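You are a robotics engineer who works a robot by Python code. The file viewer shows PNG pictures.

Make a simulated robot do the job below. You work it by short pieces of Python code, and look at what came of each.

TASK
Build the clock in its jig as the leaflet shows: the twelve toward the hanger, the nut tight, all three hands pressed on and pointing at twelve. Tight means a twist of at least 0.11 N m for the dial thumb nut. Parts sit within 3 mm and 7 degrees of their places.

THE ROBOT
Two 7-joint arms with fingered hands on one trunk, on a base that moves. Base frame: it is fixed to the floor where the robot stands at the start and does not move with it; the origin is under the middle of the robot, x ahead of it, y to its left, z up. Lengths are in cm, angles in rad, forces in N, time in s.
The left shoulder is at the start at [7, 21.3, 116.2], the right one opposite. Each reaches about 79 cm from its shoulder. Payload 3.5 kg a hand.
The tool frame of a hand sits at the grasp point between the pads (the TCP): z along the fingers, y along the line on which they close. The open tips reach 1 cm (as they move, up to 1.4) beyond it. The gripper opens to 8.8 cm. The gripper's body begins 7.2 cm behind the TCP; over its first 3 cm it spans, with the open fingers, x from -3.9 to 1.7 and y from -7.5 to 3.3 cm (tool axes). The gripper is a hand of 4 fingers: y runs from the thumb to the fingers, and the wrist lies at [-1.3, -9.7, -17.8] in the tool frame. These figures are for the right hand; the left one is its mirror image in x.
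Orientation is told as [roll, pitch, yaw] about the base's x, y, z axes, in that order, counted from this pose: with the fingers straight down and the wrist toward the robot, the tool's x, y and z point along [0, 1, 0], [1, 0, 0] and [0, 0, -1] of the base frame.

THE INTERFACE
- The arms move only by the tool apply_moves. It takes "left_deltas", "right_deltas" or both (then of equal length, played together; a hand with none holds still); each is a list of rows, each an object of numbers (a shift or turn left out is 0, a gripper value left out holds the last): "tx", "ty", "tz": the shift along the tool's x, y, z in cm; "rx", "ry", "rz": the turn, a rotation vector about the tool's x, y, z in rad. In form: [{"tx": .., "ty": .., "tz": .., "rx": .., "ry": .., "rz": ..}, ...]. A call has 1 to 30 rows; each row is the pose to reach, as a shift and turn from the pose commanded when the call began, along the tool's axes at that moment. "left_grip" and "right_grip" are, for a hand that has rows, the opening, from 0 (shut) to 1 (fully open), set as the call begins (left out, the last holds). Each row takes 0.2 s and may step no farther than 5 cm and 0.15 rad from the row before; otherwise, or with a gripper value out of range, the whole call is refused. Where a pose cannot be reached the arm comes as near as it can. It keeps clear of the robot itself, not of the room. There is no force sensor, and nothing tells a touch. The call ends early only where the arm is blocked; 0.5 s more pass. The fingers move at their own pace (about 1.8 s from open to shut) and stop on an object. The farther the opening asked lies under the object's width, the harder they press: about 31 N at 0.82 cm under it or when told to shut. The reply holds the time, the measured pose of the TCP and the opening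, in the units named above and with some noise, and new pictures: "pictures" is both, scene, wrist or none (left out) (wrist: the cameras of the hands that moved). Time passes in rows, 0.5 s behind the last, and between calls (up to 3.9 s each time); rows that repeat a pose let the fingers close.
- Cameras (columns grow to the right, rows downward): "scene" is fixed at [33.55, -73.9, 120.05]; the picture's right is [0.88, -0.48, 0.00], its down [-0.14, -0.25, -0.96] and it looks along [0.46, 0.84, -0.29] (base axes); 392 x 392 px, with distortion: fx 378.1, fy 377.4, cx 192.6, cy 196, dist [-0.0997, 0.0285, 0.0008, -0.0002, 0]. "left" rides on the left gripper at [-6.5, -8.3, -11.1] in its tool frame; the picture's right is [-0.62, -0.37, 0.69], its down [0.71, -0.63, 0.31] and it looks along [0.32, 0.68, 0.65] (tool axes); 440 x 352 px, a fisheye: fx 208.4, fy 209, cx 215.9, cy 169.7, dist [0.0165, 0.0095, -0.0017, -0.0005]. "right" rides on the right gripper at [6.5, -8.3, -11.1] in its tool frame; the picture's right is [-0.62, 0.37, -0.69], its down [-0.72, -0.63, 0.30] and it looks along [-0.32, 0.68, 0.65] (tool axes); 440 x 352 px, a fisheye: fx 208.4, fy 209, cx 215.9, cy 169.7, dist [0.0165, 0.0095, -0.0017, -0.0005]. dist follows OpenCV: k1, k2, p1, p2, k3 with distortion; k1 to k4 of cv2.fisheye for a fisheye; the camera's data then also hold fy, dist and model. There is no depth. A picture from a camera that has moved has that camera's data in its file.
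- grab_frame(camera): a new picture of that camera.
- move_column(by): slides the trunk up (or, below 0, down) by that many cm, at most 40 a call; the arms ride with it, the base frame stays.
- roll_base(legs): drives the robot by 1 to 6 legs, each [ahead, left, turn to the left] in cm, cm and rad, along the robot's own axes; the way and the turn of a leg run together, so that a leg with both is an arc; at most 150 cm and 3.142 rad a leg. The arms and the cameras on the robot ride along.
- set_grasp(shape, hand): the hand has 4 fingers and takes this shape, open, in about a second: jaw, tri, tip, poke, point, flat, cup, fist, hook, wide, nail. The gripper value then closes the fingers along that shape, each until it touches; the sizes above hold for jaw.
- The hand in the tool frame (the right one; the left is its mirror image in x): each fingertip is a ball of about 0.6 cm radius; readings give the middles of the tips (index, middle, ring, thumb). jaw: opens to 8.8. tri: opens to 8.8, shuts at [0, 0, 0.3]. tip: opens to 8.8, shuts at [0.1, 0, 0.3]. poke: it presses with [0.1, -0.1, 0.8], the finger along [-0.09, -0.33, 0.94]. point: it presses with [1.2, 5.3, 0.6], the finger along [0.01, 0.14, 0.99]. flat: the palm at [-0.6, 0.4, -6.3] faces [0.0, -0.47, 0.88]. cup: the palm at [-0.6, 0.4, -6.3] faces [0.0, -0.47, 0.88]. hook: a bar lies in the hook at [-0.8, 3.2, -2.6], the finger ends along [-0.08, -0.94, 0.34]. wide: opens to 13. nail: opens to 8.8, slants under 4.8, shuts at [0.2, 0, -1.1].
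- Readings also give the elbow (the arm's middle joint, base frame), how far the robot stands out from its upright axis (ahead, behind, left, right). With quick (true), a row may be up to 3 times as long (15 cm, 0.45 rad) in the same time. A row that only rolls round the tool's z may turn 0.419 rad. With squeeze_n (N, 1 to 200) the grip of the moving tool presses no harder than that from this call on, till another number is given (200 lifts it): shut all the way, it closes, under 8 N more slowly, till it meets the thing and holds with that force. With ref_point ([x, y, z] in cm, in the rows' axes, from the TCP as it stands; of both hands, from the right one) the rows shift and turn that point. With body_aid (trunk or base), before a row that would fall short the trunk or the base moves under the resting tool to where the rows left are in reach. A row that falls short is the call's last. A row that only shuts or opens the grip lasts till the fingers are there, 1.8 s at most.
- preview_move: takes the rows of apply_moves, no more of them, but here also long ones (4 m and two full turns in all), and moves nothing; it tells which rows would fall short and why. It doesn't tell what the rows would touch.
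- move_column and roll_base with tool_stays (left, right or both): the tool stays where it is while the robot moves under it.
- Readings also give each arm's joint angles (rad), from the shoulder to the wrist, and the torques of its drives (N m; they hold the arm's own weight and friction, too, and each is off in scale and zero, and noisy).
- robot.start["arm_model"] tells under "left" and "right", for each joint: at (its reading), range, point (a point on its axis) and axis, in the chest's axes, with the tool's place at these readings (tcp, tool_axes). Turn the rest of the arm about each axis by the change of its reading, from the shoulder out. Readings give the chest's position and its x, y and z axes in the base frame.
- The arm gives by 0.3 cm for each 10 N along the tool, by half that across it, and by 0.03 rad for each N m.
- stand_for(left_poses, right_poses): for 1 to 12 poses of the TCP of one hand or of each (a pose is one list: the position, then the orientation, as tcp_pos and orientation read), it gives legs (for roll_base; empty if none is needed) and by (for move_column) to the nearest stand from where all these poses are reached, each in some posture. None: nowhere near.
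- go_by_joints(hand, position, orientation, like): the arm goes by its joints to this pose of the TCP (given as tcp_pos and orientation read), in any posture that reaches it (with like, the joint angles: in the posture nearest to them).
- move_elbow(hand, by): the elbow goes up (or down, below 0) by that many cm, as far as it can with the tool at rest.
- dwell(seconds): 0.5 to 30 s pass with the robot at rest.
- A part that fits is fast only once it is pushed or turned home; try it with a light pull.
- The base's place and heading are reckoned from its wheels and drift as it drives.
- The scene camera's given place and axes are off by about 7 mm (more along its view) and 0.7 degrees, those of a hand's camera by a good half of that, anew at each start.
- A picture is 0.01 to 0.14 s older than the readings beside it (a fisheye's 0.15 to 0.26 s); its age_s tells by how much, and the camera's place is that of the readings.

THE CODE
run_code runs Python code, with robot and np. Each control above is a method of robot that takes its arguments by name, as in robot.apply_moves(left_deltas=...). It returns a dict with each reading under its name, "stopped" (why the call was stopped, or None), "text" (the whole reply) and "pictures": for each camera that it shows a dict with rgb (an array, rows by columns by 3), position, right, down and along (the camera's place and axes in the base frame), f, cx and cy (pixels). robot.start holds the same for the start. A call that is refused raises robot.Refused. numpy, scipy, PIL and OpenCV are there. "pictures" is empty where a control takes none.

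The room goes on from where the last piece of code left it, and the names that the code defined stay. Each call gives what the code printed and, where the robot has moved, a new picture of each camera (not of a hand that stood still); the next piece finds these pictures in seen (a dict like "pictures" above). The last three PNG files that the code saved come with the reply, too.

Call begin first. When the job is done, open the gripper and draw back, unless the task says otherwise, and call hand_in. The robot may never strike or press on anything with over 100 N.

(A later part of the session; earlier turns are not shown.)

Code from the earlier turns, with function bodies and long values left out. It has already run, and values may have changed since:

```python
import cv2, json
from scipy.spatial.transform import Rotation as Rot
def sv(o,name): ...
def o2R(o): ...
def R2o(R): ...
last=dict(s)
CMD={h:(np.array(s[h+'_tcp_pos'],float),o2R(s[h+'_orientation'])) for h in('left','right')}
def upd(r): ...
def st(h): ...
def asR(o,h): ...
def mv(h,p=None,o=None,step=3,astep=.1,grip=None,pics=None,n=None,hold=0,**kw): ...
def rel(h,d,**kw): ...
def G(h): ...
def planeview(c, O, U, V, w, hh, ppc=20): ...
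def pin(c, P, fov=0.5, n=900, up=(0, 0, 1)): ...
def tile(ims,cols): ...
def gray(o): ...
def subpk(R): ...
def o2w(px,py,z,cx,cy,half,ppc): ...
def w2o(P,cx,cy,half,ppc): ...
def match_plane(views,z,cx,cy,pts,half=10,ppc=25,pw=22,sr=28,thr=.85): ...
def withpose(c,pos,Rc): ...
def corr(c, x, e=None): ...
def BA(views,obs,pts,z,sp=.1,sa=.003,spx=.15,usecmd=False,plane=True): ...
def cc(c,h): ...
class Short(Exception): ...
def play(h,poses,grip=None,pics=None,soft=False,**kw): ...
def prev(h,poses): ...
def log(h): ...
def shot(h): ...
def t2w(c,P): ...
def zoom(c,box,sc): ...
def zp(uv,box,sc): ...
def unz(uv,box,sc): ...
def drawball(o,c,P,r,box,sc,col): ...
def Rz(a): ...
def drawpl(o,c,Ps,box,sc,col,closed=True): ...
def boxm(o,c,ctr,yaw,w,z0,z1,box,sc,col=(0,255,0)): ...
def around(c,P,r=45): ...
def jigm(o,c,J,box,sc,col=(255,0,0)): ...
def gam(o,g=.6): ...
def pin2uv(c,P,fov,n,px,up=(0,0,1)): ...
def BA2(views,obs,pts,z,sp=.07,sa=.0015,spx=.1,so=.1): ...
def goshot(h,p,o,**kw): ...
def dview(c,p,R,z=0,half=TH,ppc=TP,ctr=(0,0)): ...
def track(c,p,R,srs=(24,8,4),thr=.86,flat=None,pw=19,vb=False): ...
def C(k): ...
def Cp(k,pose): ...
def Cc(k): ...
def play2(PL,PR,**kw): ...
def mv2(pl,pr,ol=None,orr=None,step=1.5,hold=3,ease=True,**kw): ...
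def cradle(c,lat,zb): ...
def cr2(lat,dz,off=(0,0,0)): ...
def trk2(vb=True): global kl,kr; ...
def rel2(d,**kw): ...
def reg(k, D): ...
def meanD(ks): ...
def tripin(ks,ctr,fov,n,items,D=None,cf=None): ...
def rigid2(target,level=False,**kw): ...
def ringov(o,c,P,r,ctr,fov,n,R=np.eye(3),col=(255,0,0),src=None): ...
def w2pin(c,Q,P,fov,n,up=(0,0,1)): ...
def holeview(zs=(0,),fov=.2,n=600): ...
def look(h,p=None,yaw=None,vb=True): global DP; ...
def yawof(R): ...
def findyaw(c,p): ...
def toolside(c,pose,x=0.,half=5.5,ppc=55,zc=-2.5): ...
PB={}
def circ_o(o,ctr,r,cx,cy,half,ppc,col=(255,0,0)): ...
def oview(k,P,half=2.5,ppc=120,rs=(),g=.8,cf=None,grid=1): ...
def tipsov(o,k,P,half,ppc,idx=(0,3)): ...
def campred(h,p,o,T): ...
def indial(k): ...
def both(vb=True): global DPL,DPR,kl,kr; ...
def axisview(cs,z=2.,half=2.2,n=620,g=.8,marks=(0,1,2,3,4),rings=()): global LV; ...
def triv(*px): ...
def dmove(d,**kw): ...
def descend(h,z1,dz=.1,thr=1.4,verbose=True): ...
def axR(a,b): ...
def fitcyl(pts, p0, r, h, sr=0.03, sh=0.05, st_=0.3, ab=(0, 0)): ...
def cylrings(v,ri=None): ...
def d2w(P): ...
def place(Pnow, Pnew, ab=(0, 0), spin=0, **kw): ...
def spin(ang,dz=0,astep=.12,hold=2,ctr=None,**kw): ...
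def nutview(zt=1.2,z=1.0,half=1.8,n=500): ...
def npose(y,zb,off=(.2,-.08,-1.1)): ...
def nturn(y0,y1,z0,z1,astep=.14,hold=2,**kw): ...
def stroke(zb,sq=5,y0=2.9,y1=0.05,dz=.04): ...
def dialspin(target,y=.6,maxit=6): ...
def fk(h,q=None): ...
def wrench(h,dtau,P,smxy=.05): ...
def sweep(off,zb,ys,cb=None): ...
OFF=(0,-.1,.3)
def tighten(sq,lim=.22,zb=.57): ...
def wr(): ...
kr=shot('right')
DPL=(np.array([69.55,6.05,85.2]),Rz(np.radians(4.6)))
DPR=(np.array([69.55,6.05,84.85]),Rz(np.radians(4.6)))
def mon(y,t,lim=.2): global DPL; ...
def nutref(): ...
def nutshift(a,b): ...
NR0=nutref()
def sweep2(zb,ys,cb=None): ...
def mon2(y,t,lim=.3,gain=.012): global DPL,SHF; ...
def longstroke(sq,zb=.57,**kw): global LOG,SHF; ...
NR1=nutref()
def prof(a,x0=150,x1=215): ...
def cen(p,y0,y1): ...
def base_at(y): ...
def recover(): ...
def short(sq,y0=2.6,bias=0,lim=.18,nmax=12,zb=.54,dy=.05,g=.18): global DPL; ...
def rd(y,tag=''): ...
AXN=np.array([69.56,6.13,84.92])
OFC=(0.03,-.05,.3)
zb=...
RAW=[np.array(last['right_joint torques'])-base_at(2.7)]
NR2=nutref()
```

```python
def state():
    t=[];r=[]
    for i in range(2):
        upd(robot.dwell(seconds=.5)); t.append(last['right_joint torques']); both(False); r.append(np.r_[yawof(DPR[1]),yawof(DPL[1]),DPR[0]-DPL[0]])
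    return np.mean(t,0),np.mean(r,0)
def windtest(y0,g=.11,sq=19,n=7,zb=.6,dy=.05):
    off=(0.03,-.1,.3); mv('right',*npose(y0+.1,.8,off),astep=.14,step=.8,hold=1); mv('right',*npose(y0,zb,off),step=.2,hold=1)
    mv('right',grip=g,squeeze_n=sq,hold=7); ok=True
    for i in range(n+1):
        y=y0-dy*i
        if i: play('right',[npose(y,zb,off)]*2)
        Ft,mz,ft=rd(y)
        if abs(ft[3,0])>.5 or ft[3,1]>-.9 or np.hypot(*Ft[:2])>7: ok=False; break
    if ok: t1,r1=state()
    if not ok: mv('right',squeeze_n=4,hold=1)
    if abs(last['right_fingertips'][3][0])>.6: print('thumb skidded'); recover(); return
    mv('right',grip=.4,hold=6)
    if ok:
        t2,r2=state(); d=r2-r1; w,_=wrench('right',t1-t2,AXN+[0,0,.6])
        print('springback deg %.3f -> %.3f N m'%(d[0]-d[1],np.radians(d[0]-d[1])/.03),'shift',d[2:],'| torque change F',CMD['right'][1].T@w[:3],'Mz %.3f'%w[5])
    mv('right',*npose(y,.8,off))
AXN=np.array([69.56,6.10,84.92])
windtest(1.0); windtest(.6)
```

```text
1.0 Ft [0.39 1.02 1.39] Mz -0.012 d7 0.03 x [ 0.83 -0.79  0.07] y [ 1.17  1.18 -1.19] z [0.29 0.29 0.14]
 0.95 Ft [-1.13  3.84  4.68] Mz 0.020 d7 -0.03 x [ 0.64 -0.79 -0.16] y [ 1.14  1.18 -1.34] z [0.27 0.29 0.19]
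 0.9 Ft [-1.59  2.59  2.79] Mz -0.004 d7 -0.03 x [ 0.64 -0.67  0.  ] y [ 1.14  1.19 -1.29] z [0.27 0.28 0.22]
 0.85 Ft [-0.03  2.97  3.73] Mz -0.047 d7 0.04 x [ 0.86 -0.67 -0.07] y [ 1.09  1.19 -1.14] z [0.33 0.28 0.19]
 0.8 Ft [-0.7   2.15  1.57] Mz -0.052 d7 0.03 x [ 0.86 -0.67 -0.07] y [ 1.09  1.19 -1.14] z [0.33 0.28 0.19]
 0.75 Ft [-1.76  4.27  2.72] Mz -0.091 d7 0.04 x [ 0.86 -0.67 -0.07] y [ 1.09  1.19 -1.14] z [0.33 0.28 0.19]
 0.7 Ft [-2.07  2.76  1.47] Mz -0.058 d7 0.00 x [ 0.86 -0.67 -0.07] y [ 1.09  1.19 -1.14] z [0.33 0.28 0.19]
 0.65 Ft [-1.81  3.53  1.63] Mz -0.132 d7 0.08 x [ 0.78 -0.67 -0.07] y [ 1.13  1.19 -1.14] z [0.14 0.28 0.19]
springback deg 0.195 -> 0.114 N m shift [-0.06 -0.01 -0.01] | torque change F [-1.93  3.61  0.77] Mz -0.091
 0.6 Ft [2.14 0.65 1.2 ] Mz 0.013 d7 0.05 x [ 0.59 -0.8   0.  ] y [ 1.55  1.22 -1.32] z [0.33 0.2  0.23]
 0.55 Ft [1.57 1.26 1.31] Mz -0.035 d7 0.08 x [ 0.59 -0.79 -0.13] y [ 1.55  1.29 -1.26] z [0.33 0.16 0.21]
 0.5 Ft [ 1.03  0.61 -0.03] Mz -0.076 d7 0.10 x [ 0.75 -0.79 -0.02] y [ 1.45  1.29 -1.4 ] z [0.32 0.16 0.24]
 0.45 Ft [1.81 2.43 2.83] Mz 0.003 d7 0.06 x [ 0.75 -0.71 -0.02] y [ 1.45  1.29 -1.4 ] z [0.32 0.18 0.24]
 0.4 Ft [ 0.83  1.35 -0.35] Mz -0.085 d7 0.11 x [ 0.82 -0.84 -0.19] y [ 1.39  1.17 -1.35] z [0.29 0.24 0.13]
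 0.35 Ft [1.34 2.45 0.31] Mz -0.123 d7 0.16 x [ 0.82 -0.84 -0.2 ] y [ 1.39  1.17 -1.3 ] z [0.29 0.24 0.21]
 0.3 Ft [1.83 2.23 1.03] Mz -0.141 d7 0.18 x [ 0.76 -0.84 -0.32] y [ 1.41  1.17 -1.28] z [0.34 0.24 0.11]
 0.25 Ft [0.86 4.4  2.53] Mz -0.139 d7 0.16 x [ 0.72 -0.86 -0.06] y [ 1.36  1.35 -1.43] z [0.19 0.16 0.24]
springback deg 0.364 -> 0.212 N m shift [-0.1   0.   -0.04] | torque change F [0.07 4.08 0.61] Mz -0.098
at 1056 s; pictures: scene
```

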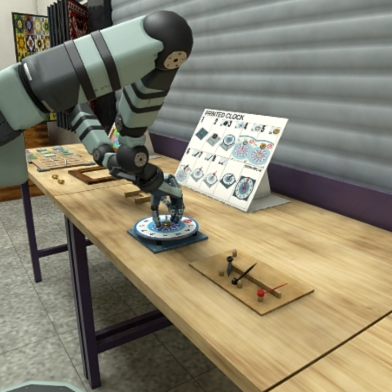

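```python
AXN=np.array([69.50,6.10,84.92])
windtest(.6,g=.10,sq=20,n=10,zb=.57)
if CMD['right'][0][2]<88: windtest(.6,g=.085,sq=21,n=10,zb=.57)
```

```text
0.6 Ft [-1.05  1.61  1.42] Mz -0.040 d7 0.01 x [ 0.8  -0.83 -0.1 ] y [ 1.36  1.32 -1.51] z [0.29 0.28 0.22]
 0.55 Ft [-0.47  1.07  1.45] Mz -0.007 d7 -0.00 x [ 0.71 -0.83 -0.07] y [ 1.25  1.32 -1.42] z [0.25 0.28 0.2 ]
 0.5 Ft [ 1.21 -0.52 -0.04] Mz -0.054 d7 0.07 x [ 0.71 -0.73 -0.07] y [ 1.25  1.3  -1.42] z [0.25 0.27 0.2 ]
 0.45 Ft [0.82 0.79 1.84] Mz -0.047 d7 0.06 x [ 0.84 -0.81  0.2 ] y [ 1.29  1.17 -1.42] z [0.27 0.3  0.25]
 0.4 Ft [ 0.6  -0.25  1.68] Mz -0.089 d7 0.07 x [ 0.72 -0.7   0.14] y [ 1.26  1.32 -1.54] z [0.28 0.3  0.2 ]
 0.35 Ft [0.12 2.5  1.78] Mz -0.005 d7 0.02 x [ 0.77 -0.79 -0.01] y [ 1.2   1.24 -1.34] z [0.23 0.25 0.23]
 0.3 Ft [0.87 2.32 3.12] Mz -0.075 d7 0.08 x [ 0.77 -0.72 -0.01] y [ 1.2   1.32 -1.34] z [0.23 0.38 0.23]
 0.25 Ft [-0.69  3.17  2.09] Mz -0.070 d7 0.05 x [ 0.77 -0.72 -0.1 ] y [ 1.2   1.32 -1.39] z [0.23 0.38 0.2 ]
 0.2 Ft [-0.72 -0.07 -0.36] Mz -0.100 d7 0.06 x [ 0.77 -0.72 -0.1 ] y [ 1.2   1.32 -1.39] z [0.23 0.38 0.2 ]
 0.15 Ft [-1.    0.69  0.46] Mz -0.081 d7 0.05 x [ 0.96 -0.81  0.04] y [ 1.15  1.35 -1.43] z [0.35 0.23 0.13]
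 0.1 Ft [0.05 0.56 2.49] Mz -0.071 d7 0.04 x [ 0.92 -0.8  -0.07] y [ 1.18  1.11 -1.23] z [0.3  0.3  0.08]
springback deg 0.037 -> 0.022 N m shift [ 0.03 -0.02 -0.03] | torque change F [-0.09 -1.36  0.42] Mz -0.026
 0.6 Ft [0.33 1.01 2.31] Mz 0.005 d7 0.00 x [ 0.7  -0.85 -0.12] y [ 1.21  1.39 -1.44] z [0.3  0.37 0.14]
 0.55 Ft [ 0.74 -1.36  1.29] Mz -0.044 d7 0.04 x [ 0.81 -0.62 -0.12] y [ 1.12  1.38 -1.44] z [0.36 0.42 0.14]
 0.5 Ft [-0.14 -1.11  2.49] Mz -0.068 d7 0.02 x [ 0.71 -0.62 -0.12] y [ 1.08  1.38 -1.44] z [0.25 0.42 0.14]
 0.45 Ft [-1.85 -0.8   1.31] Mz -0.121 d7 0.03 x [ 0.6  -0.67  0.14] y [ 1.11  1.3  -1.35] z [0.32 0.42 0.19]
 0.4 Ft [-1.84  0.18  1.5 ] Mz -0.071 d7 -0.01 x [ 0.73 -0.57  0.24] y [ 0.72  1.21 -1.33] z [0.25 0.28 0.2 ]
 0.35 Ft [-2.79  0.55  1.83] Mz -0.092 d7 -0.02 x [ 0.75 -0.68 -0.05] y [ 0.87  1.16 -1.29] z [0.23 0.46 0.23]
 0.3 Ft [-3.15  1.23  2.05] Mz -0.091 d7 -0.03 x [ 0.75 -0.84 -0.05] y [ 0.87  1.17 -1.29] z [0.23 0.49 0.23]
 0.25 Ft [-2.33  1.59  2.64] Mz -0.098 d7 0.00 x [ 0.75 -0.84 -0.13] y [ 0.87  1.17 -1.26] z [0.23 0.49 0.24]
 0.2 Ft [-2.58  0.67  1.97] Mz -0.120 d7 0.01 x [ 0.75 -0.9  -0.13] y [ 0.87  1.33 -1.26] z [0.23 0.41 0.24]
 0.15 Ft [-2.87  0.78  1.81] Mz -0.133 d7 0.01 x [ 0.75 -0.84 -0.19] y [ 0.87  1.31 -1.25] z [0.23 0.44 0.16]
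 0.1 Ft [-2.49  1.25  1.87] Mz -0.149 d7 0.04 x [ 0.7  -0.91 -0.31] y [ 0.72  1.28 -1.25] z [0.19 0.45 0.18]
springback deg 0.194 -> 0.113 N m shift [0.02 0.09 0.05] | torque change F [-2.61  0.05  0.65] Mz -0.090
at 1089 s; pictures: scene, right
```

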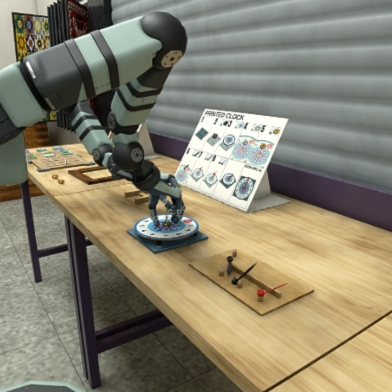

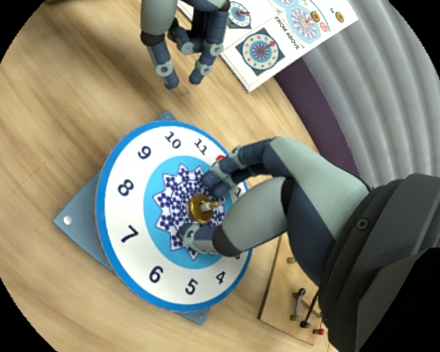

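```python
import inspect
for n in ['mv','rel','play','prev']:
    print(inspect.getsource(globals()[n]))
rel('right',[0,0,6],step=1.0,hold=3)
st('right')
cs=both()
sv(axisview(cs,z=1.5,half=2.5),'a.png')
```

```text
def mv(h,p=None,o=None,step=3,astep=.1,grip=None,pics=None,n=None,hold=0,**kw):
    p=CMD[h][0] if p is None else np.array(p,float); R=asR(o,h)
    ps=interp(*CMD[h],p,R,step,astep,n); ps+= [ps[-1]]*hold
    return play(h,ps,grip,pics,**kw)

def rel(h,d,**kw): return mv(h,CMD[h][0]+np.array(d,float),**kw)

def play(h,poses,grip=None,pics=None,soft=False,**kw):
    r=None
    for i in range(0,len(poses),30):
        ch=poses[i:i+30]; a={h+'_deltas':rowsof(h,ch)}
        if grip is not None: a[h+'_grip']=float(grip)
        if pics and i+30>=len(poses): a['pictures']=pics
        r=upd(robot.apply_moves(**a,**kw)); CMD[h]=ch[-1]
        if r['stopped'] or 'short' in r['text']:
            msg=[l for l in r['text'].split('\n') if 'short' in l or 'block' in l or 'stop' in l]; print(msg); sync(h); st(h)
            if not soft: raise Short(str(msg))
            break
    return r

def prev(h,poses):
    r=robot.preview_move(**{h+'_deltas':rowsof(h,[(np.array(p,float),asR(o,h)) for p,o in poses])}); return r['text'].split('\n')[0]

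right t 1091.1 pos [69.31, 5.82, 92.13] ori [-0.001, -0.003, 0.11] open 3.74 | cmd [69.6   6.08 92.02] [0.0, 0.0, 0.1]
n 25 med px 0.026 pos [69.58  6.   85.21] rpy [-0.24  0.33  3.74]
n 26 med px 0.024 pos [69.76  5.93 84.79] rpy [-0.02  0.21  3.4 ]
at 1091 s; pictures: scene, right, a.png
```

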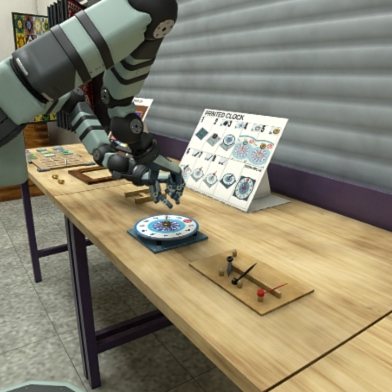

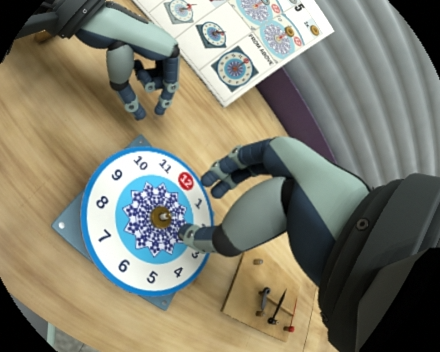

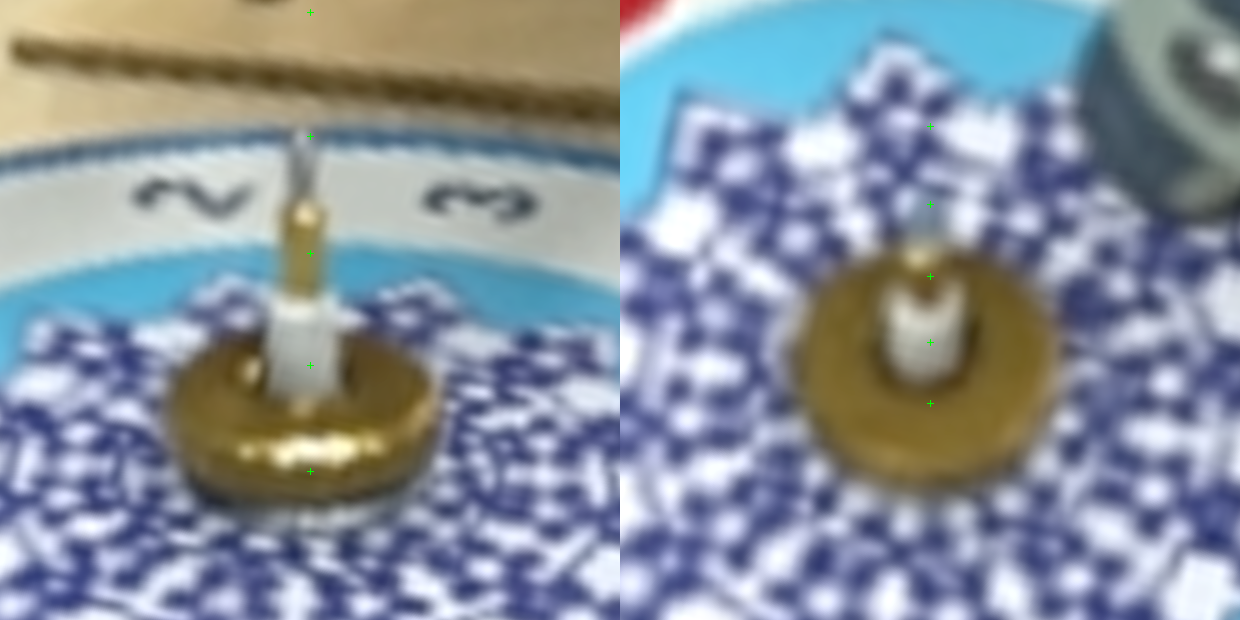

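```python
mv('right',[69.6,0,96],[0,0,0.1])
upd(robot.set_grasp(shape='tip',hand='right'))
mv('right',grip=1.0,hold=2,squeeze_n=5)
P=PB['hourhub']
ks=[]
for yaw,dz in [(0.,5),(0.7,5),(-0.6,5)]:
    R=o2R([0,0,yaw])
    p=np.array([73,-19,84.])+R@np.array([-6,7.5,0])+[0,0,dz]
    k=goshot('right',p,[0,0,yaw]); 
    if k is not None: ks.append(k); print(p, Cc(k)['position'])
sv(tile([oview(k,np.array([73.5,-21,84.]),half=8,ppc=40,grid=2) for k in ks],3),'a.png')
```

```text
[ 80.5 -25.   89. ] [ 72.   -18.51 100.76]
[ 82.6  -18.76  89.  ] [ 71.92 -19.27 100.76]
[ 75.8  -28.19  89.  ] [ 72.45 -18.04 100.76]
at 1103 s; pictures: scene, right, a.png
```

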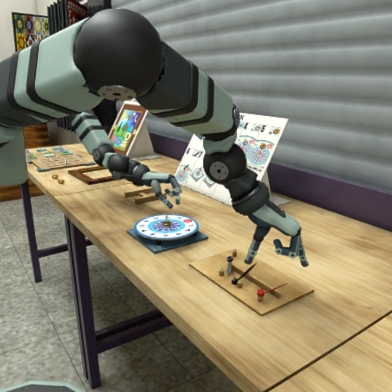

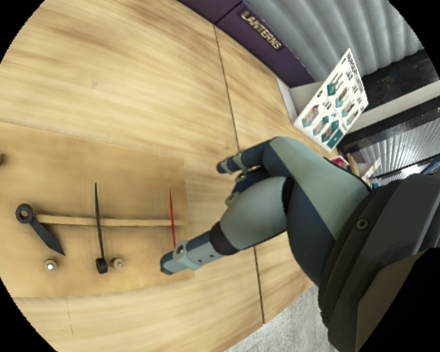

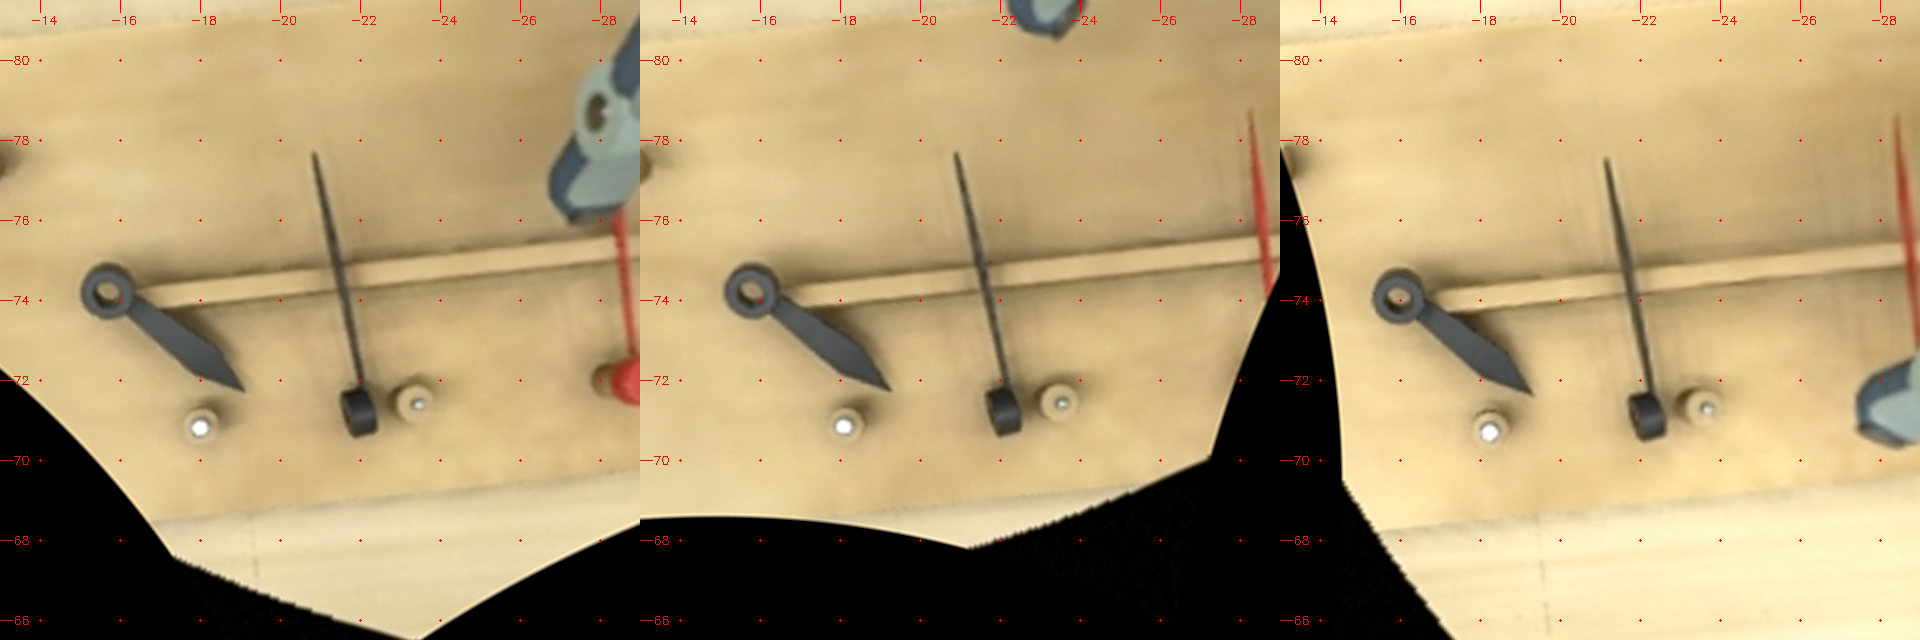

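```python
Ph=np.array([74.1,-15.8,84.4])
kh=[]
def look(Ptar,az,el,dist,roll=None):
    pass
for yaw,off,z in [(-0.63,(0,0),88.5),(0.3,(0,0),88.5),(1.3,(0,0),88.5)]:
    p=np.array([Ph[0]+off[0],Ph[1]+off[1],z])
    k=goshot('right',p,[0,0,yaw])
    if k is not None: kh.append(k); print(p,Cc(k)['position'])
def pv(ks,P,half=3,n=600,g=.8):
    global LV
    ims=[];LV=[]
    for k in ks:
        c=Cc(k) if 'cmd' in k and 'raw' not in k else k
        fov=2*np.arctan(half/np.linalg.norm(P-c['position'])); ims.append(np.ascontiguousarray(gam(pin(c,P,fov,n),g))); LV.append((c,P,fov,n))
    return ims
sv(tile(pv(kh+[ks[0]],Ph+[-.8,-1,-.5],3.2,600),2),'a.png')
```

```text
[ 74.1 -15.8  88.5] [ 71.05  -5.55 100.26]
[ 74.1 -15.8  88.5] [ 64.06 -12.12 100.26]
[ 74.1 -15.8  88.5] [ 65.58 -22.25 100.26]
at 1112 s; pictures: scene, right, a.png
```

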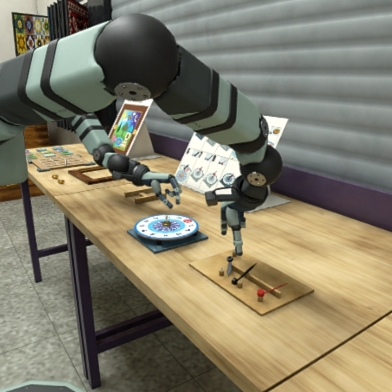

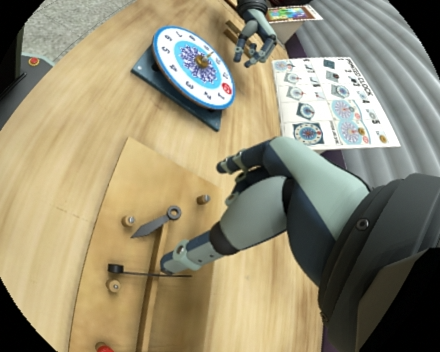

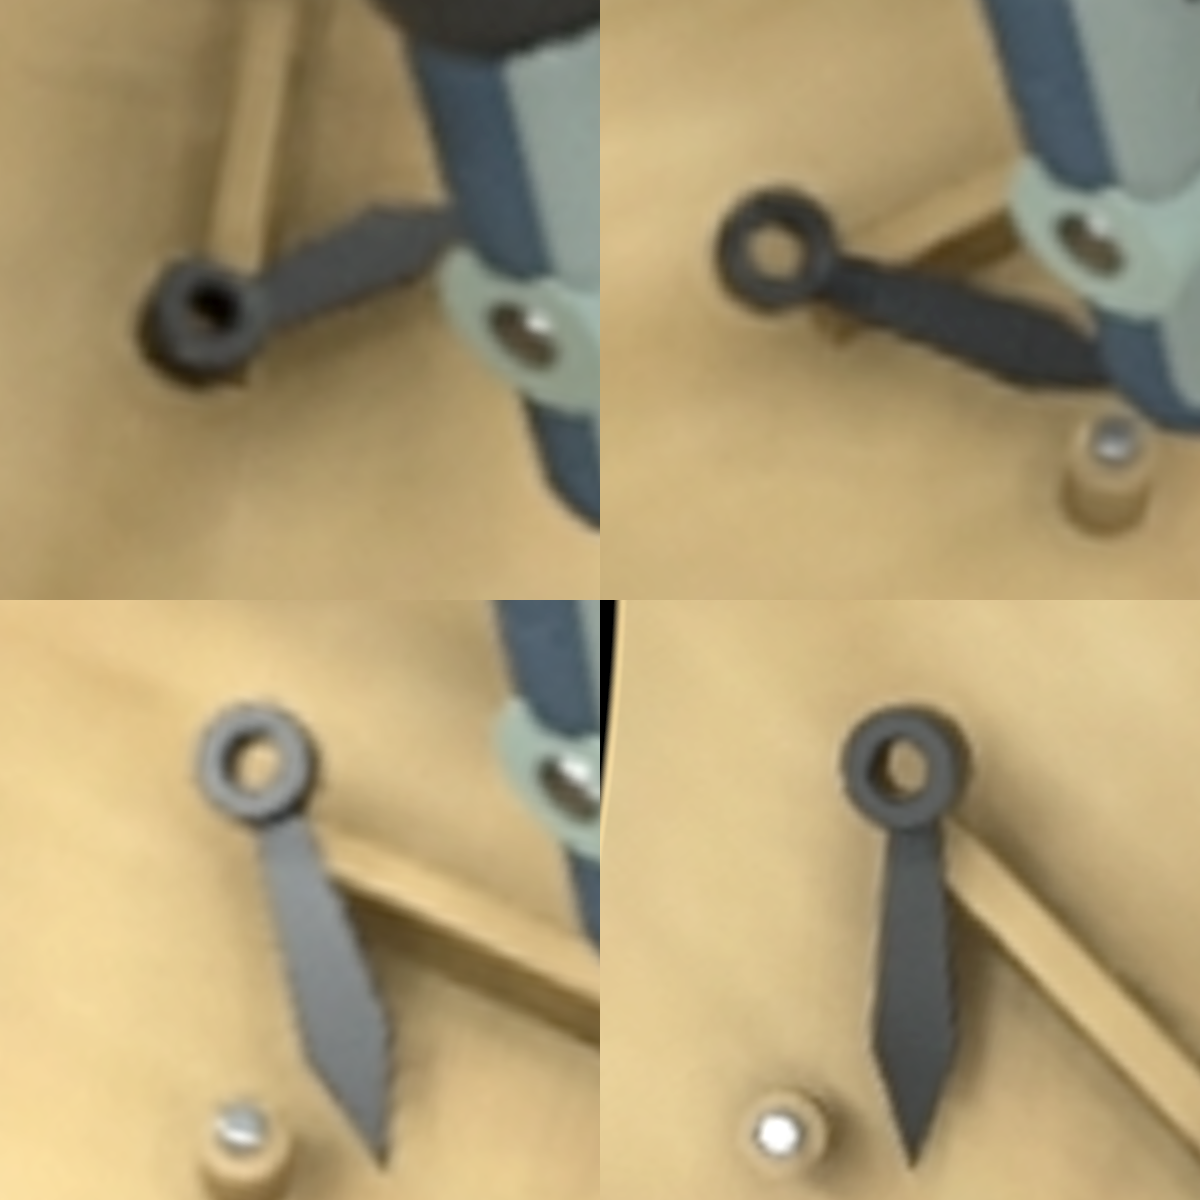

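```python
def hmodel(d):
    # frame: origin at hub bottom centre, x along blade, z up the hub. returns convex pieces
    ro,ri,h,L,xs,ws,wr,t=d; ps=[]; N=16
    for i in range(N):
        a=np.linspace(2*np.pi*i/N,2*np.pi*(i+1)/N,3)
        ps.append(np.array([[r*np.cos(b),r*np.sin(b),z] for b in a for r in (ro,ri) for z in (0,h)]))
    ps.append(np.array([[x,y,z] for x,y in [(ro*.8,wr/2),(ro*.8,-wr/2),(xs,ws/2),(xs,-ws/2),(L,0)] for z in (0,t)]))
    return ps
def hrender(ps,p,R,view,ss=1):
    c,P,fov,n=view; m=np.zeros((n,n),np.uint8)
    for Q in ps:
        u=w2pin(c,p+Q@R.T,P,fov,n)
        hull=cv2.convexHull(np.round(u*16).astype(np.int32)); cv2.fillConvexPoly(m,hull,255,cv2.LINE_8,4)
    return m
def hover(o,d,p,R,view,col=(0,255,0)):
    c,P,fov,n=view; ro,ri,h,L,xs,ws,wr,t=d; a=np.linspace(0,2*np.pi,40)
    Ls=[np.c_[r*np.cos(a),r*np.sin(a),0*a+z] for r,z in ((ro,0),(ro,h),(ri,h))]+[np.array([(ro,wr/2,t),(xs,ws/2,t),(L,0,t),(xs,-ws/2,t),(ro,-wr/2,t)])]
    for Q in Ls:
        cv2.polylines(o,[np.round(w2pin(c,p+Q@R.T,P,fov,n)*16).astype(np.int32)],False,col,1,cv2.LINE_AA,4)
    return o
ims=pv(kh+[ks[0]],Ph+[-.8,-1,-.5],3.2,600,g=1); VH=list(LV)
print(triv((208,312),(175,250),(253,162),(297,166)))
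print(triv(None,None,(384,570),(313,568)))
print(triv((378,205),(425,385),(305,457),(273,445)))
print(triv((410,280),(448,310),(391,430),(357,440)))
def chroma(o):
    o=o.astype(float); return (o[...,0]-o[...,2])
sv(tile([np.clip(chroma(o)*3+20,0,255).astype(np.uint8) for o in ims],2),'a.png')
```

```text
(array([ 74.  , -15.75,  84.79]), [1.1, 1.1, 0.5, 0.7])
(array([ 71.65, -19.12,  82.91]), [0.8, 0.8])
(array([ 72.18, -17.86,  83.71]), [6.6, 4.3, 3.1, 0.5])
(array([ 72.74, -18.27,  83.04]), [5.6, 2.3, 2.2, 2.5])
at 1112 s; pictures: a.png
```

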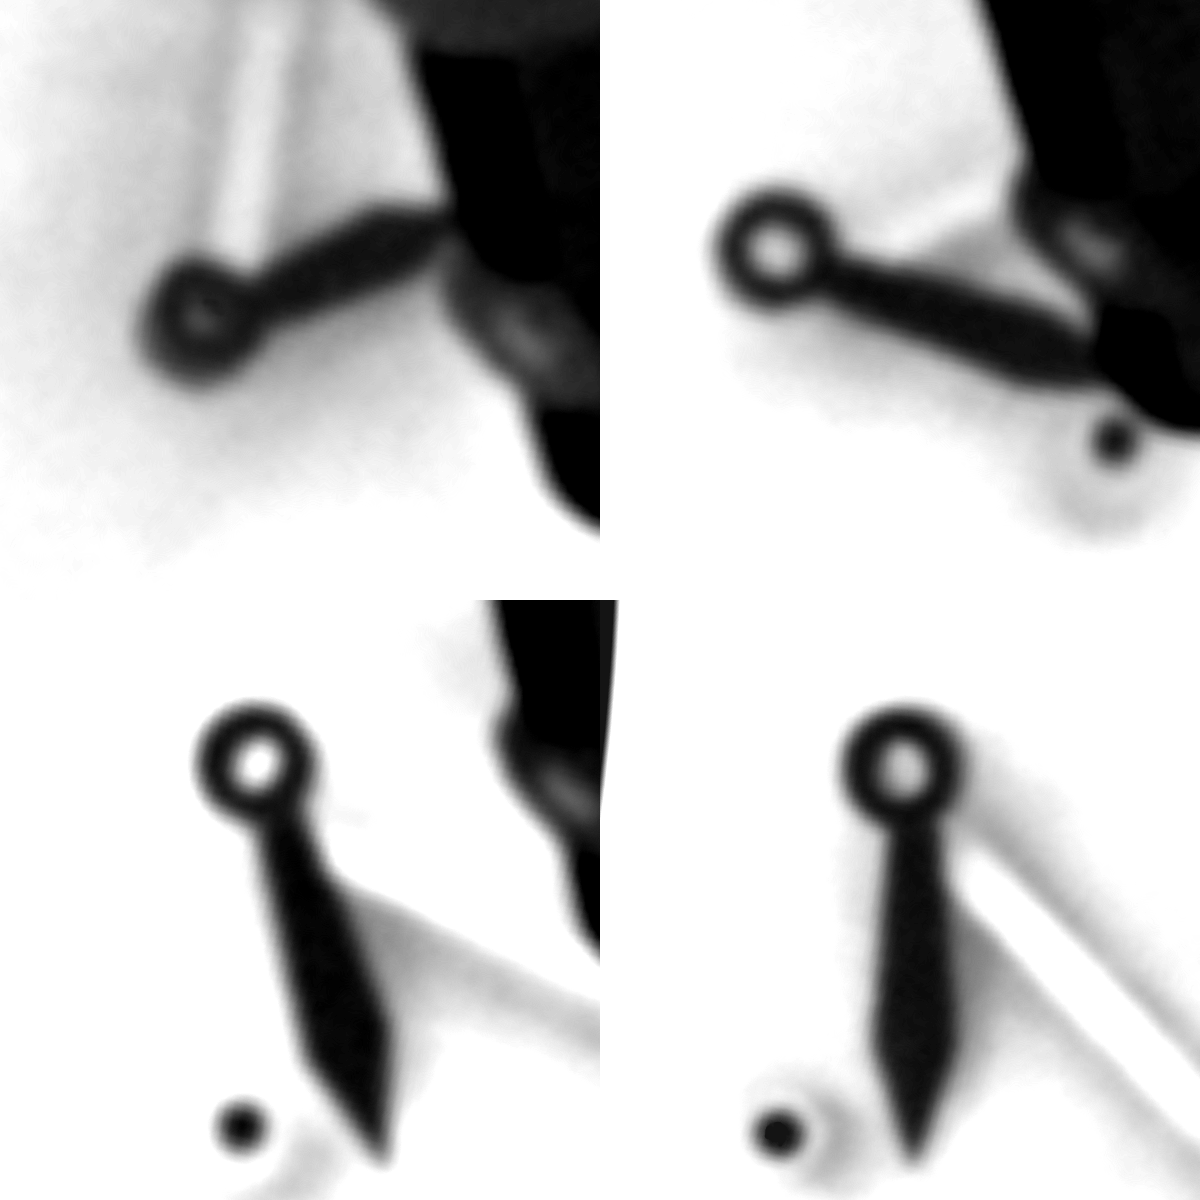

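```python
def frame(x,z):
    z=np.array(z,float); z/=np.linalg.norm(z); x=np.array(x,float); x-=z*(x@z); x/=np.linalg.norm(x); return np.c_[x,np.cross(z,x),z]
def bgfill(ch,mask,sig=14):
    w=(mask==0).astype(np.float32); a=cv2.GaussianBlur(ch.astype(np.float32)*w,(0,0),sig); b=cv2.GaussianBlur(w,(0,0),sig); return a/np.maximum(b,1e-4)
def hfit(views,chs,valid,d,p,R,free=range(7),sig=6.5,shift=.06,it=3,fg=None):
    d=np.array(d,float); free=list(free); nv=len(views); sh=np.zeros((nv,2))
    for _ in range(it):
        ms=[hrender(hmodel(d),p,R,v) for v in views]
        dil=[cv2.dilate(m,np.ones((27,27),np.uint8)) for m in ms]
        bg=[bgfill(ch,dl|(~va*255).astype(np.uint8)) for ch,dl,va in zip(chs,dil,valid)]
        fgs=[np.percentile(ch[(m>0)&va],15) for ch,m,va in zip(chs,ms,valid)]
        sel=[((cv2.dilate(m,np.ones((35,35),np.uint8))>0)&va)[::4,::4] for m,va in zip(ms,valid)]
        def f(v):
            dd=d.copy(); dd[free]+=v[6+2*nv:]; R2=Rot.from_rotvec(v[3:6]).as_matrix()@R; ps=hmodel(dd); out=[]
            for i,vw in enumerate(views):
                c=dict(vw[0]); s=v[6+2*i:8+2*i]+sh[i]; a=vw[1]-c['position']; a/=np.linalg.norm(a); e1=np.cross(a,[0,0,1]); e1/=np.linalg.norm(e1); e2=np.cross(a,e1)
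                m=cv2.GaussianBlur(hrender(ps,p+v[:3]+s[0]*e1+s[1]*e2,R2,vw).astype(np.float32)/255,(0,0),sig)
                out.append((((bg[i]*(1-m)+fgs[i]*m)-chs[i])/np.maximum(bg[i]-fgs[i],15))[::4,::4][sel[i]]); out.append(s/shift*.5)
            return np.concatenate(out)
        x=np.zeros(6+2*nv+len(free))
        for j in range(3):
            r0=f(x); J=np.stack([(f(x+e*.025)-f(x-e*.025))/.05 for e in np.eye(len(x))],1)
            w=1/np.sqrt(1+(r0/.2)**2); x=x-np.linalg.solve((J*w[:,None]).T@J+np.eye(len(x))*3,(J*w[:,None]).T@r0)
        p=p+x[:3]; R=Rot.from_rotvec(x[3:6]).as_matrix()@R; d[free]+=x[6+2*nv:]; sh+=x[6:6+2*nv].reshape(nv,2)
        print('rms',f(x*0).std().round(3),'p',p,'x',R[:,0],'z',R[:,2],'d',d)
    return d,p,R,sh
chs=[chroma(o) for o in ims]
valid=[np.ones((600,600),bool) for _ in ims]
valid[0][:,425:]=False; valid[0][:100,350:]=False
valid[1][:,470:]=False; valid[1][:280,390:]=False
valid[2][:350,470:]=False; valid[2][480:,:290]=False; valid[3][470:,:240]=False
z0=np.array([-.4,-.1,.9]); z0/=np.linalg.norm(z0); p0=np.array([74.,-15.75,84.79])-.5*z0
R0=frame(np.array([71.65,-19.12,82.91])-p0,z0)
dH,pH,RH,sh=hfit(VH,chs,valid,[.65,.3,.5,4.5,3.2,.95,.55,.1],p0,R0)
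print(sh)
sv(tile([hover(gam(o,.8).copy(),dH,pH,RH,v) for o,v in zip(ims,VH)],2),'a.png')
```

```text
rms 0.107 p [ 74.19 -15.75  84.39] x [-0.55 -0.75 -0.35] z [-0.45 -0.09  0.89] d [0.6  0.34 0.53 4.48 3.13 0.94 0.56 0.1 ]
rms 0.108 p [ 74.24 -15.78  84.4 ] x [-0.55 -0.75 -0.36] z [-0.46 -0.08  0.88] d [0.6  0.35 0.53 4.49 3.12 0.94 0.55 0.1 ]
rms 0.127 p [ 74.24 -15.71  84.51] x [-0.55 -0.75 -0.37] z [-0.48 -0.08  0.88] d [0.59 0.35 0.52 4.48 3.11 0.94 0.54 0.1 ]
[[ 0.04 -0.03]
 [ 0.05  0.15]
 [-0.04  0.09]
 [ 0.05  0.09]]
at 1112 s; pictures: a.png
```

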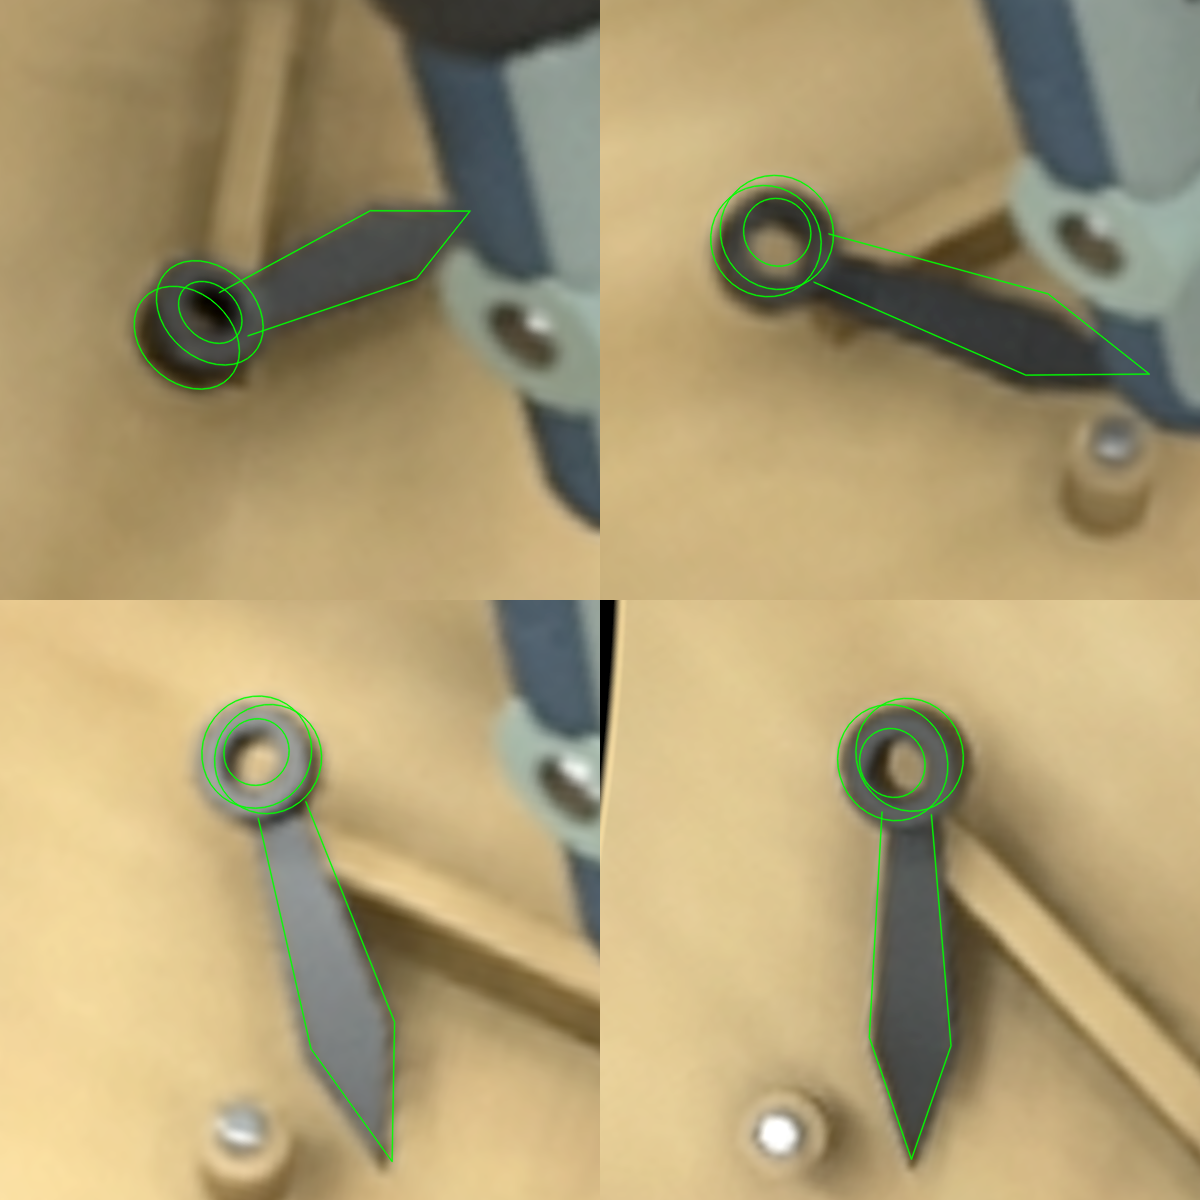

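```python
dH=np.array([.61,.33,.53,4.5,3.12,.94,.55,.1])
pH=np.array([74.19,-15.75,84.39]); RH=frame([-.55,-.75,-.35],[-.46,-.085,.885])
Rg=np.c_[-RH[:,0],RH[:,1],-RH[:,2]]; print(np.linalg.det(Rg),R2o(Rg))
mid=pH+RH[:,2]*.27
pg=mid-Rg@[0,0,.3]
mv('right',[74,-15.8,90],[0,0,-.4])
print(prev('right',[(pg+Rg@[0,0,-4],Rg),(pg,Rg)]))
mv('right',pg+Rg@[0,0,-4.5],Rg,grip=.33,hold=6)
kk=[]
for off in [(-5,5,-4),(-3,-2,-4),(2,3,-3),(0,0,-2.5)]:
    k=goshot('right',pg+Rg@off,Rg); kk.append(k)
print(k['ft'], last['right_opening'])
ims=pv(kk,Ph+[-.8,-1,-.5],3.2,600,g=1); VH=list(LV)
sv(tile([hover(gam(o,.8).copy(),dH,pH,RH,v) for o,v in zip(ims,VH)],2),'a.png')
```

```text
1.0000000000000002 [ 0.39 -0.3  -0.75]
every row is in reach
[[ 0.02  2.07  0.3 ]
 [-0.71 -0.28 -3.94]
 [-2.12 -0.62 -4.65]
 [ 0.   -2.13  0.32]] 2.85
at 1128 s; pictures: scene, right, a.png
```

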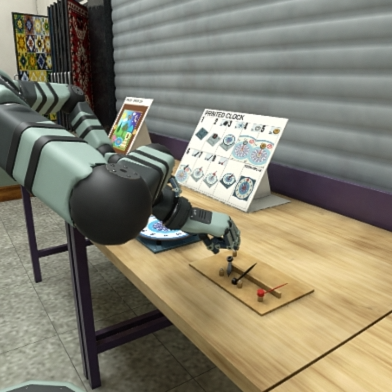

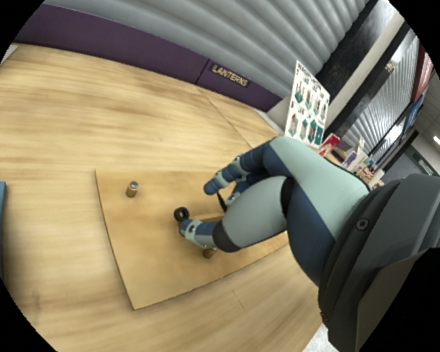

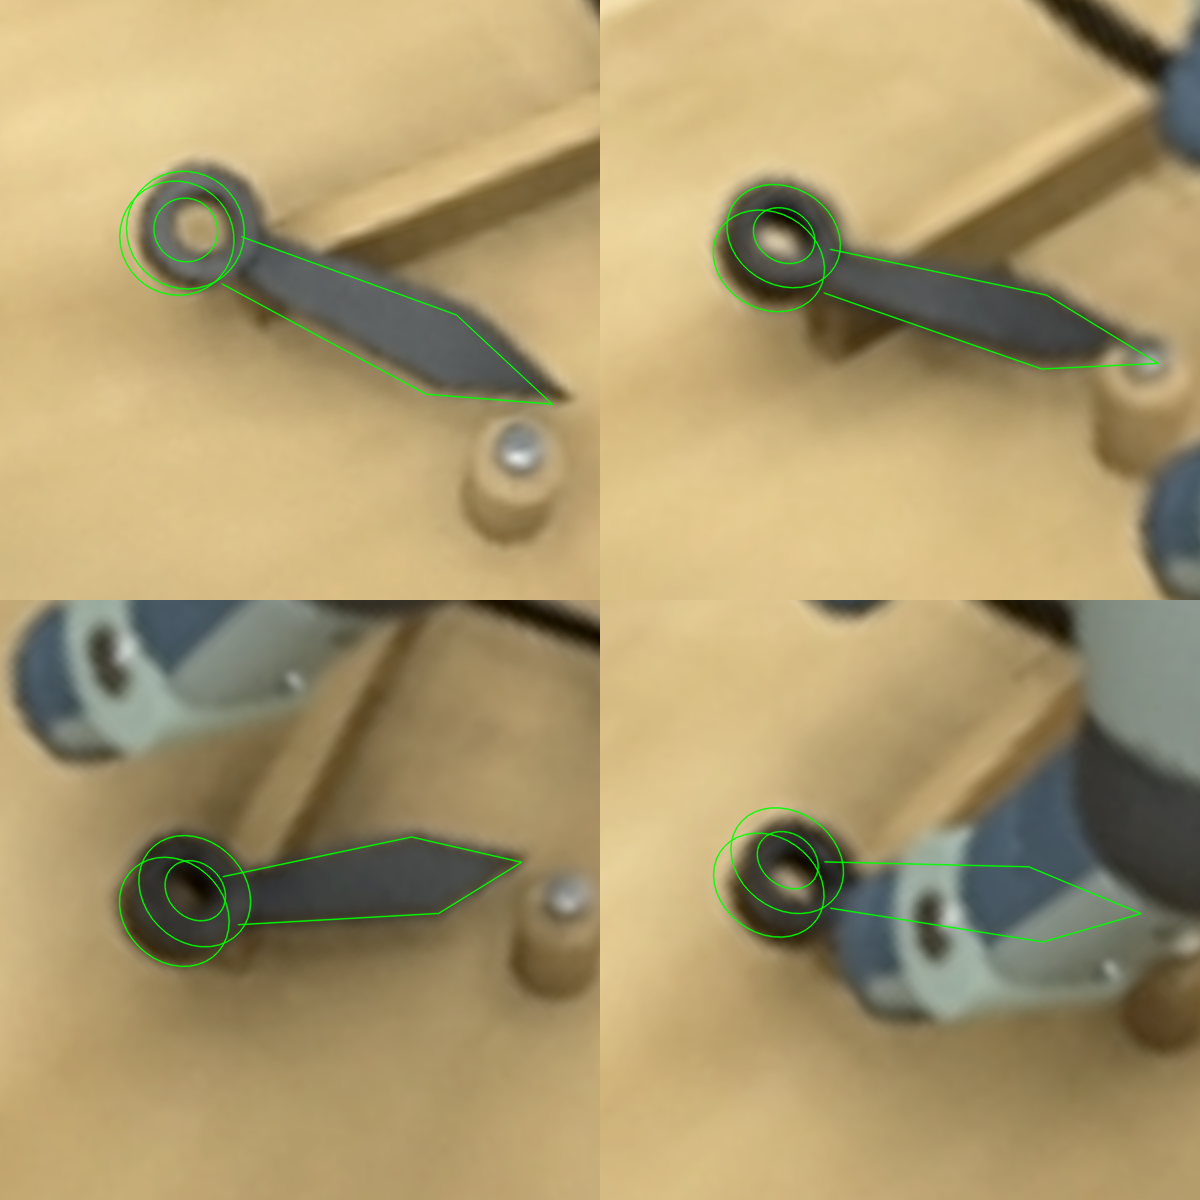

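```python
print(triv((203,226),(185,232),(196,291),(196,274)))
print(triv((572,398),None,(526,260),None))
chs=[chroma(o) for o in ims]
valid=[np.ones((600,600),bool) for _ in ims]
valid[0][415:,:]=False; valid[1][:,490:]=False; valid[2][:190,:]=False; valid[2][:,530:]=False; valid[3][:,232:]=False
d2,p2,R2,sh=hfit(VH,chs,valid,dH,pH,RH,free=[],it=1,shift=.02)
print(sh, p2+R2[:,2]*.53)
# where do the finger balls show?
k=kk[3]; c=Cc(k); T=k['cmd'][0]+k['cmd'][1]@[0,0,.3]
o=pv([k],T,3.2,800)[0]; vw=LV[0]
for Q in k['ft'][[0,3]]:
    w=k['cmd'][0]+k['cmd'][1]@Q; u=w2pin(c,w,*vw[1:]); rr=.6/np.linalg.norm(w-c['position'])/(2*np.tan(vw[2]/2))*800
    cv2.circle(o,tuple(int(x) for x in u),int(rr),(0,255,0),1)
sv(o,'a.png')
kl=shot('left'); sc=G('scene')
sv(tile(pv([kl],Ph+[0,0,1.5],4,600)+[pin(sc,Ph+[0,0,1.5],.11,600)],2),'b.png')
```

```text
(array([ 74.04, -15.95,  84.64]), [0.9, 1.3, 0.3, 1.4])
(array([ 71.74, -19.48,  82.54]), [0.6, 0.5])
rms 0.307 p [ 74.26 -15.9   84.29] x [-0.57 -0.75 -0.34] z [-0.5  -0.02  0.87] d [0.61 0.33 0.53 4.5  3.12 0.94 0.55 0.1 ]
[[ 0.05 -0.04]
 [-0.05 -0.05]
 [-0.02  0.03]
 [ 0.09  0.11]] [ 73.99 -15.91  84.75]
at 1128 s; pictures: a.png, b.png
```

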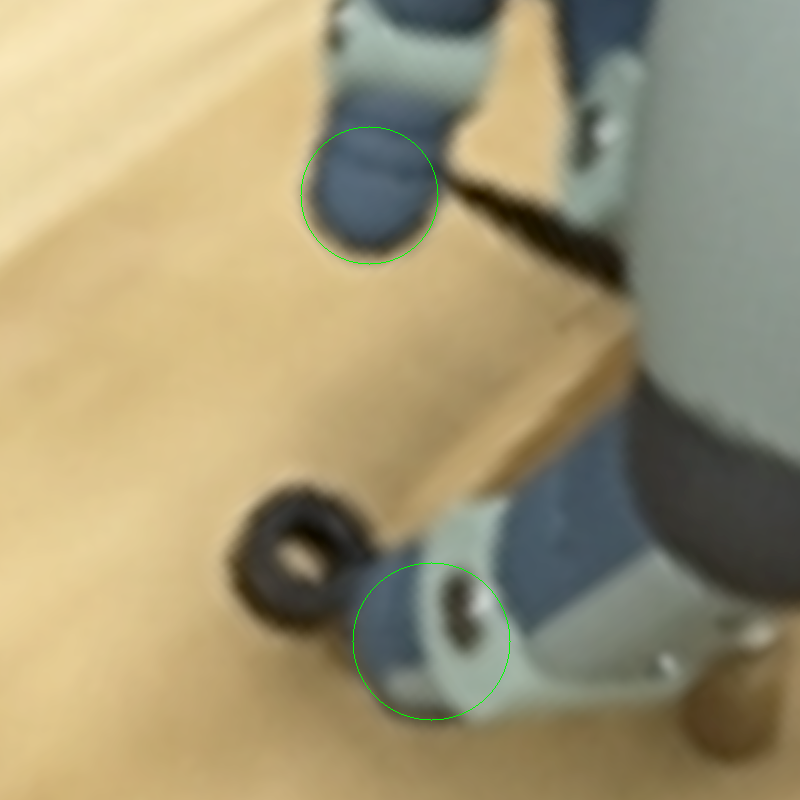

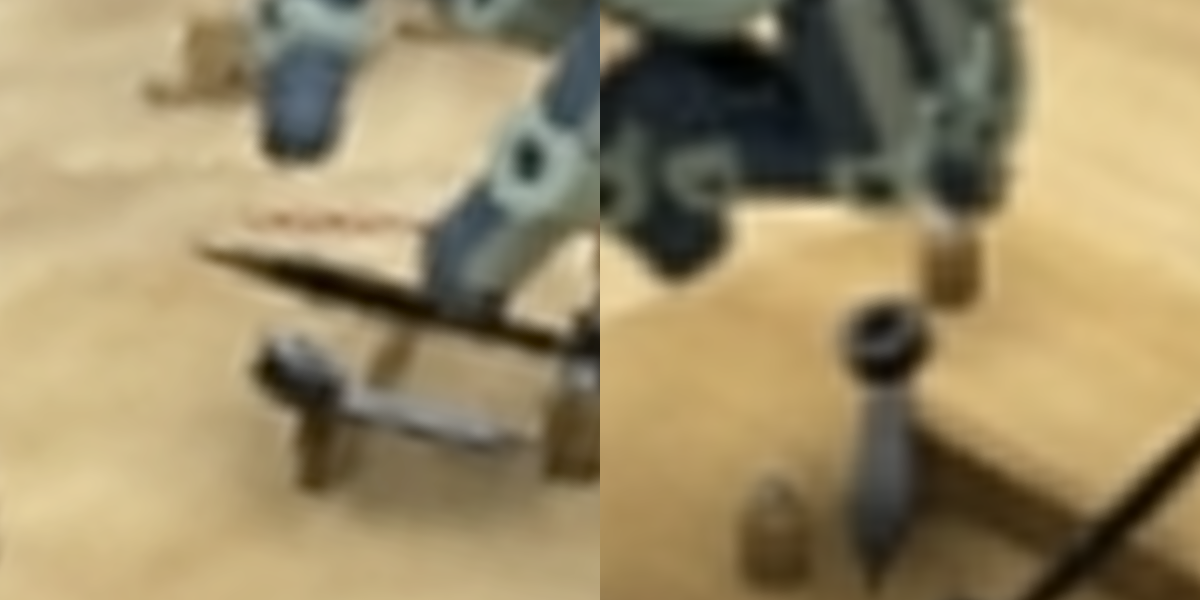

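```python
RH=frame([-.56,-.75,-.355],[-.475,-.06,.88]); Rg=np.c_[-RH[:,0],RH[:,1],-RH[:,2]]
mid=np.array([74.15,-15.96,84.43]); pg=mid-Rg@[0,0,.3]
mv('right',pg+Rg@[0,0,-1.2],Rg,step=.6); log('right')
mv('right',pg,Rg,step=.4,hold=4); log('right')
def gripview(half=3,n=620,Tz=.3,model=None,left=True):
    global kr,kl
    kr=shot('right'); c=Cc(kr); T=kr['cmd'][0]+kr['cmd'][1]@[0,0,Tz]
    kl=shot('left'); ims=pv([kr,kl] if left else [kr],T,half,n); vw=LV[0]; o=ims[0]
    W=[kr['cmd'][0]+kr['cmd'][1]@Q for Q in kr['ft'][[0,3]]]
    for w in W:
        u=w2pin(c,w,*vw[1:]); rr=.6/np.linalg.norm(w-c['position'])/(2*np.tan(vw[2]/2))*n
        cv2.circle(o,tuple(int(x) for x in u),int(rr),(255,0,0),1)
    if model is not None: hover(o,*model,vw)
    return ims
ims=gripview(model=(dH,mid-RH[:,2]*.265,RH)); sc=G('scene')
sv(tile(ims+[pin(sc,mid,.09,620)],3),'a.png')
```

```text
[ 73.44 -16.05  85.75] [-0.1  -0.2  -0.06] [0.003, -0.001, 0.007] tq [12.51, 1.7, 3.69, 2.01, -0.2, 0.74, -0.01] ftz [ 0.3  -3.94 -4.65  0.32] op 2.85
[ 74.01 -15.98  84.69] [-0.13 -0.16  0.07] [0.002, 0.0, 0.006] tq [12.05, 0.41, 3.74, 1.42, -0.03, 0.84, -0.07] ftz [ 0.3  -3.94 -4.65  0.32] op 2.85
at 1130 s; pictures: scene, right, a.png
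```

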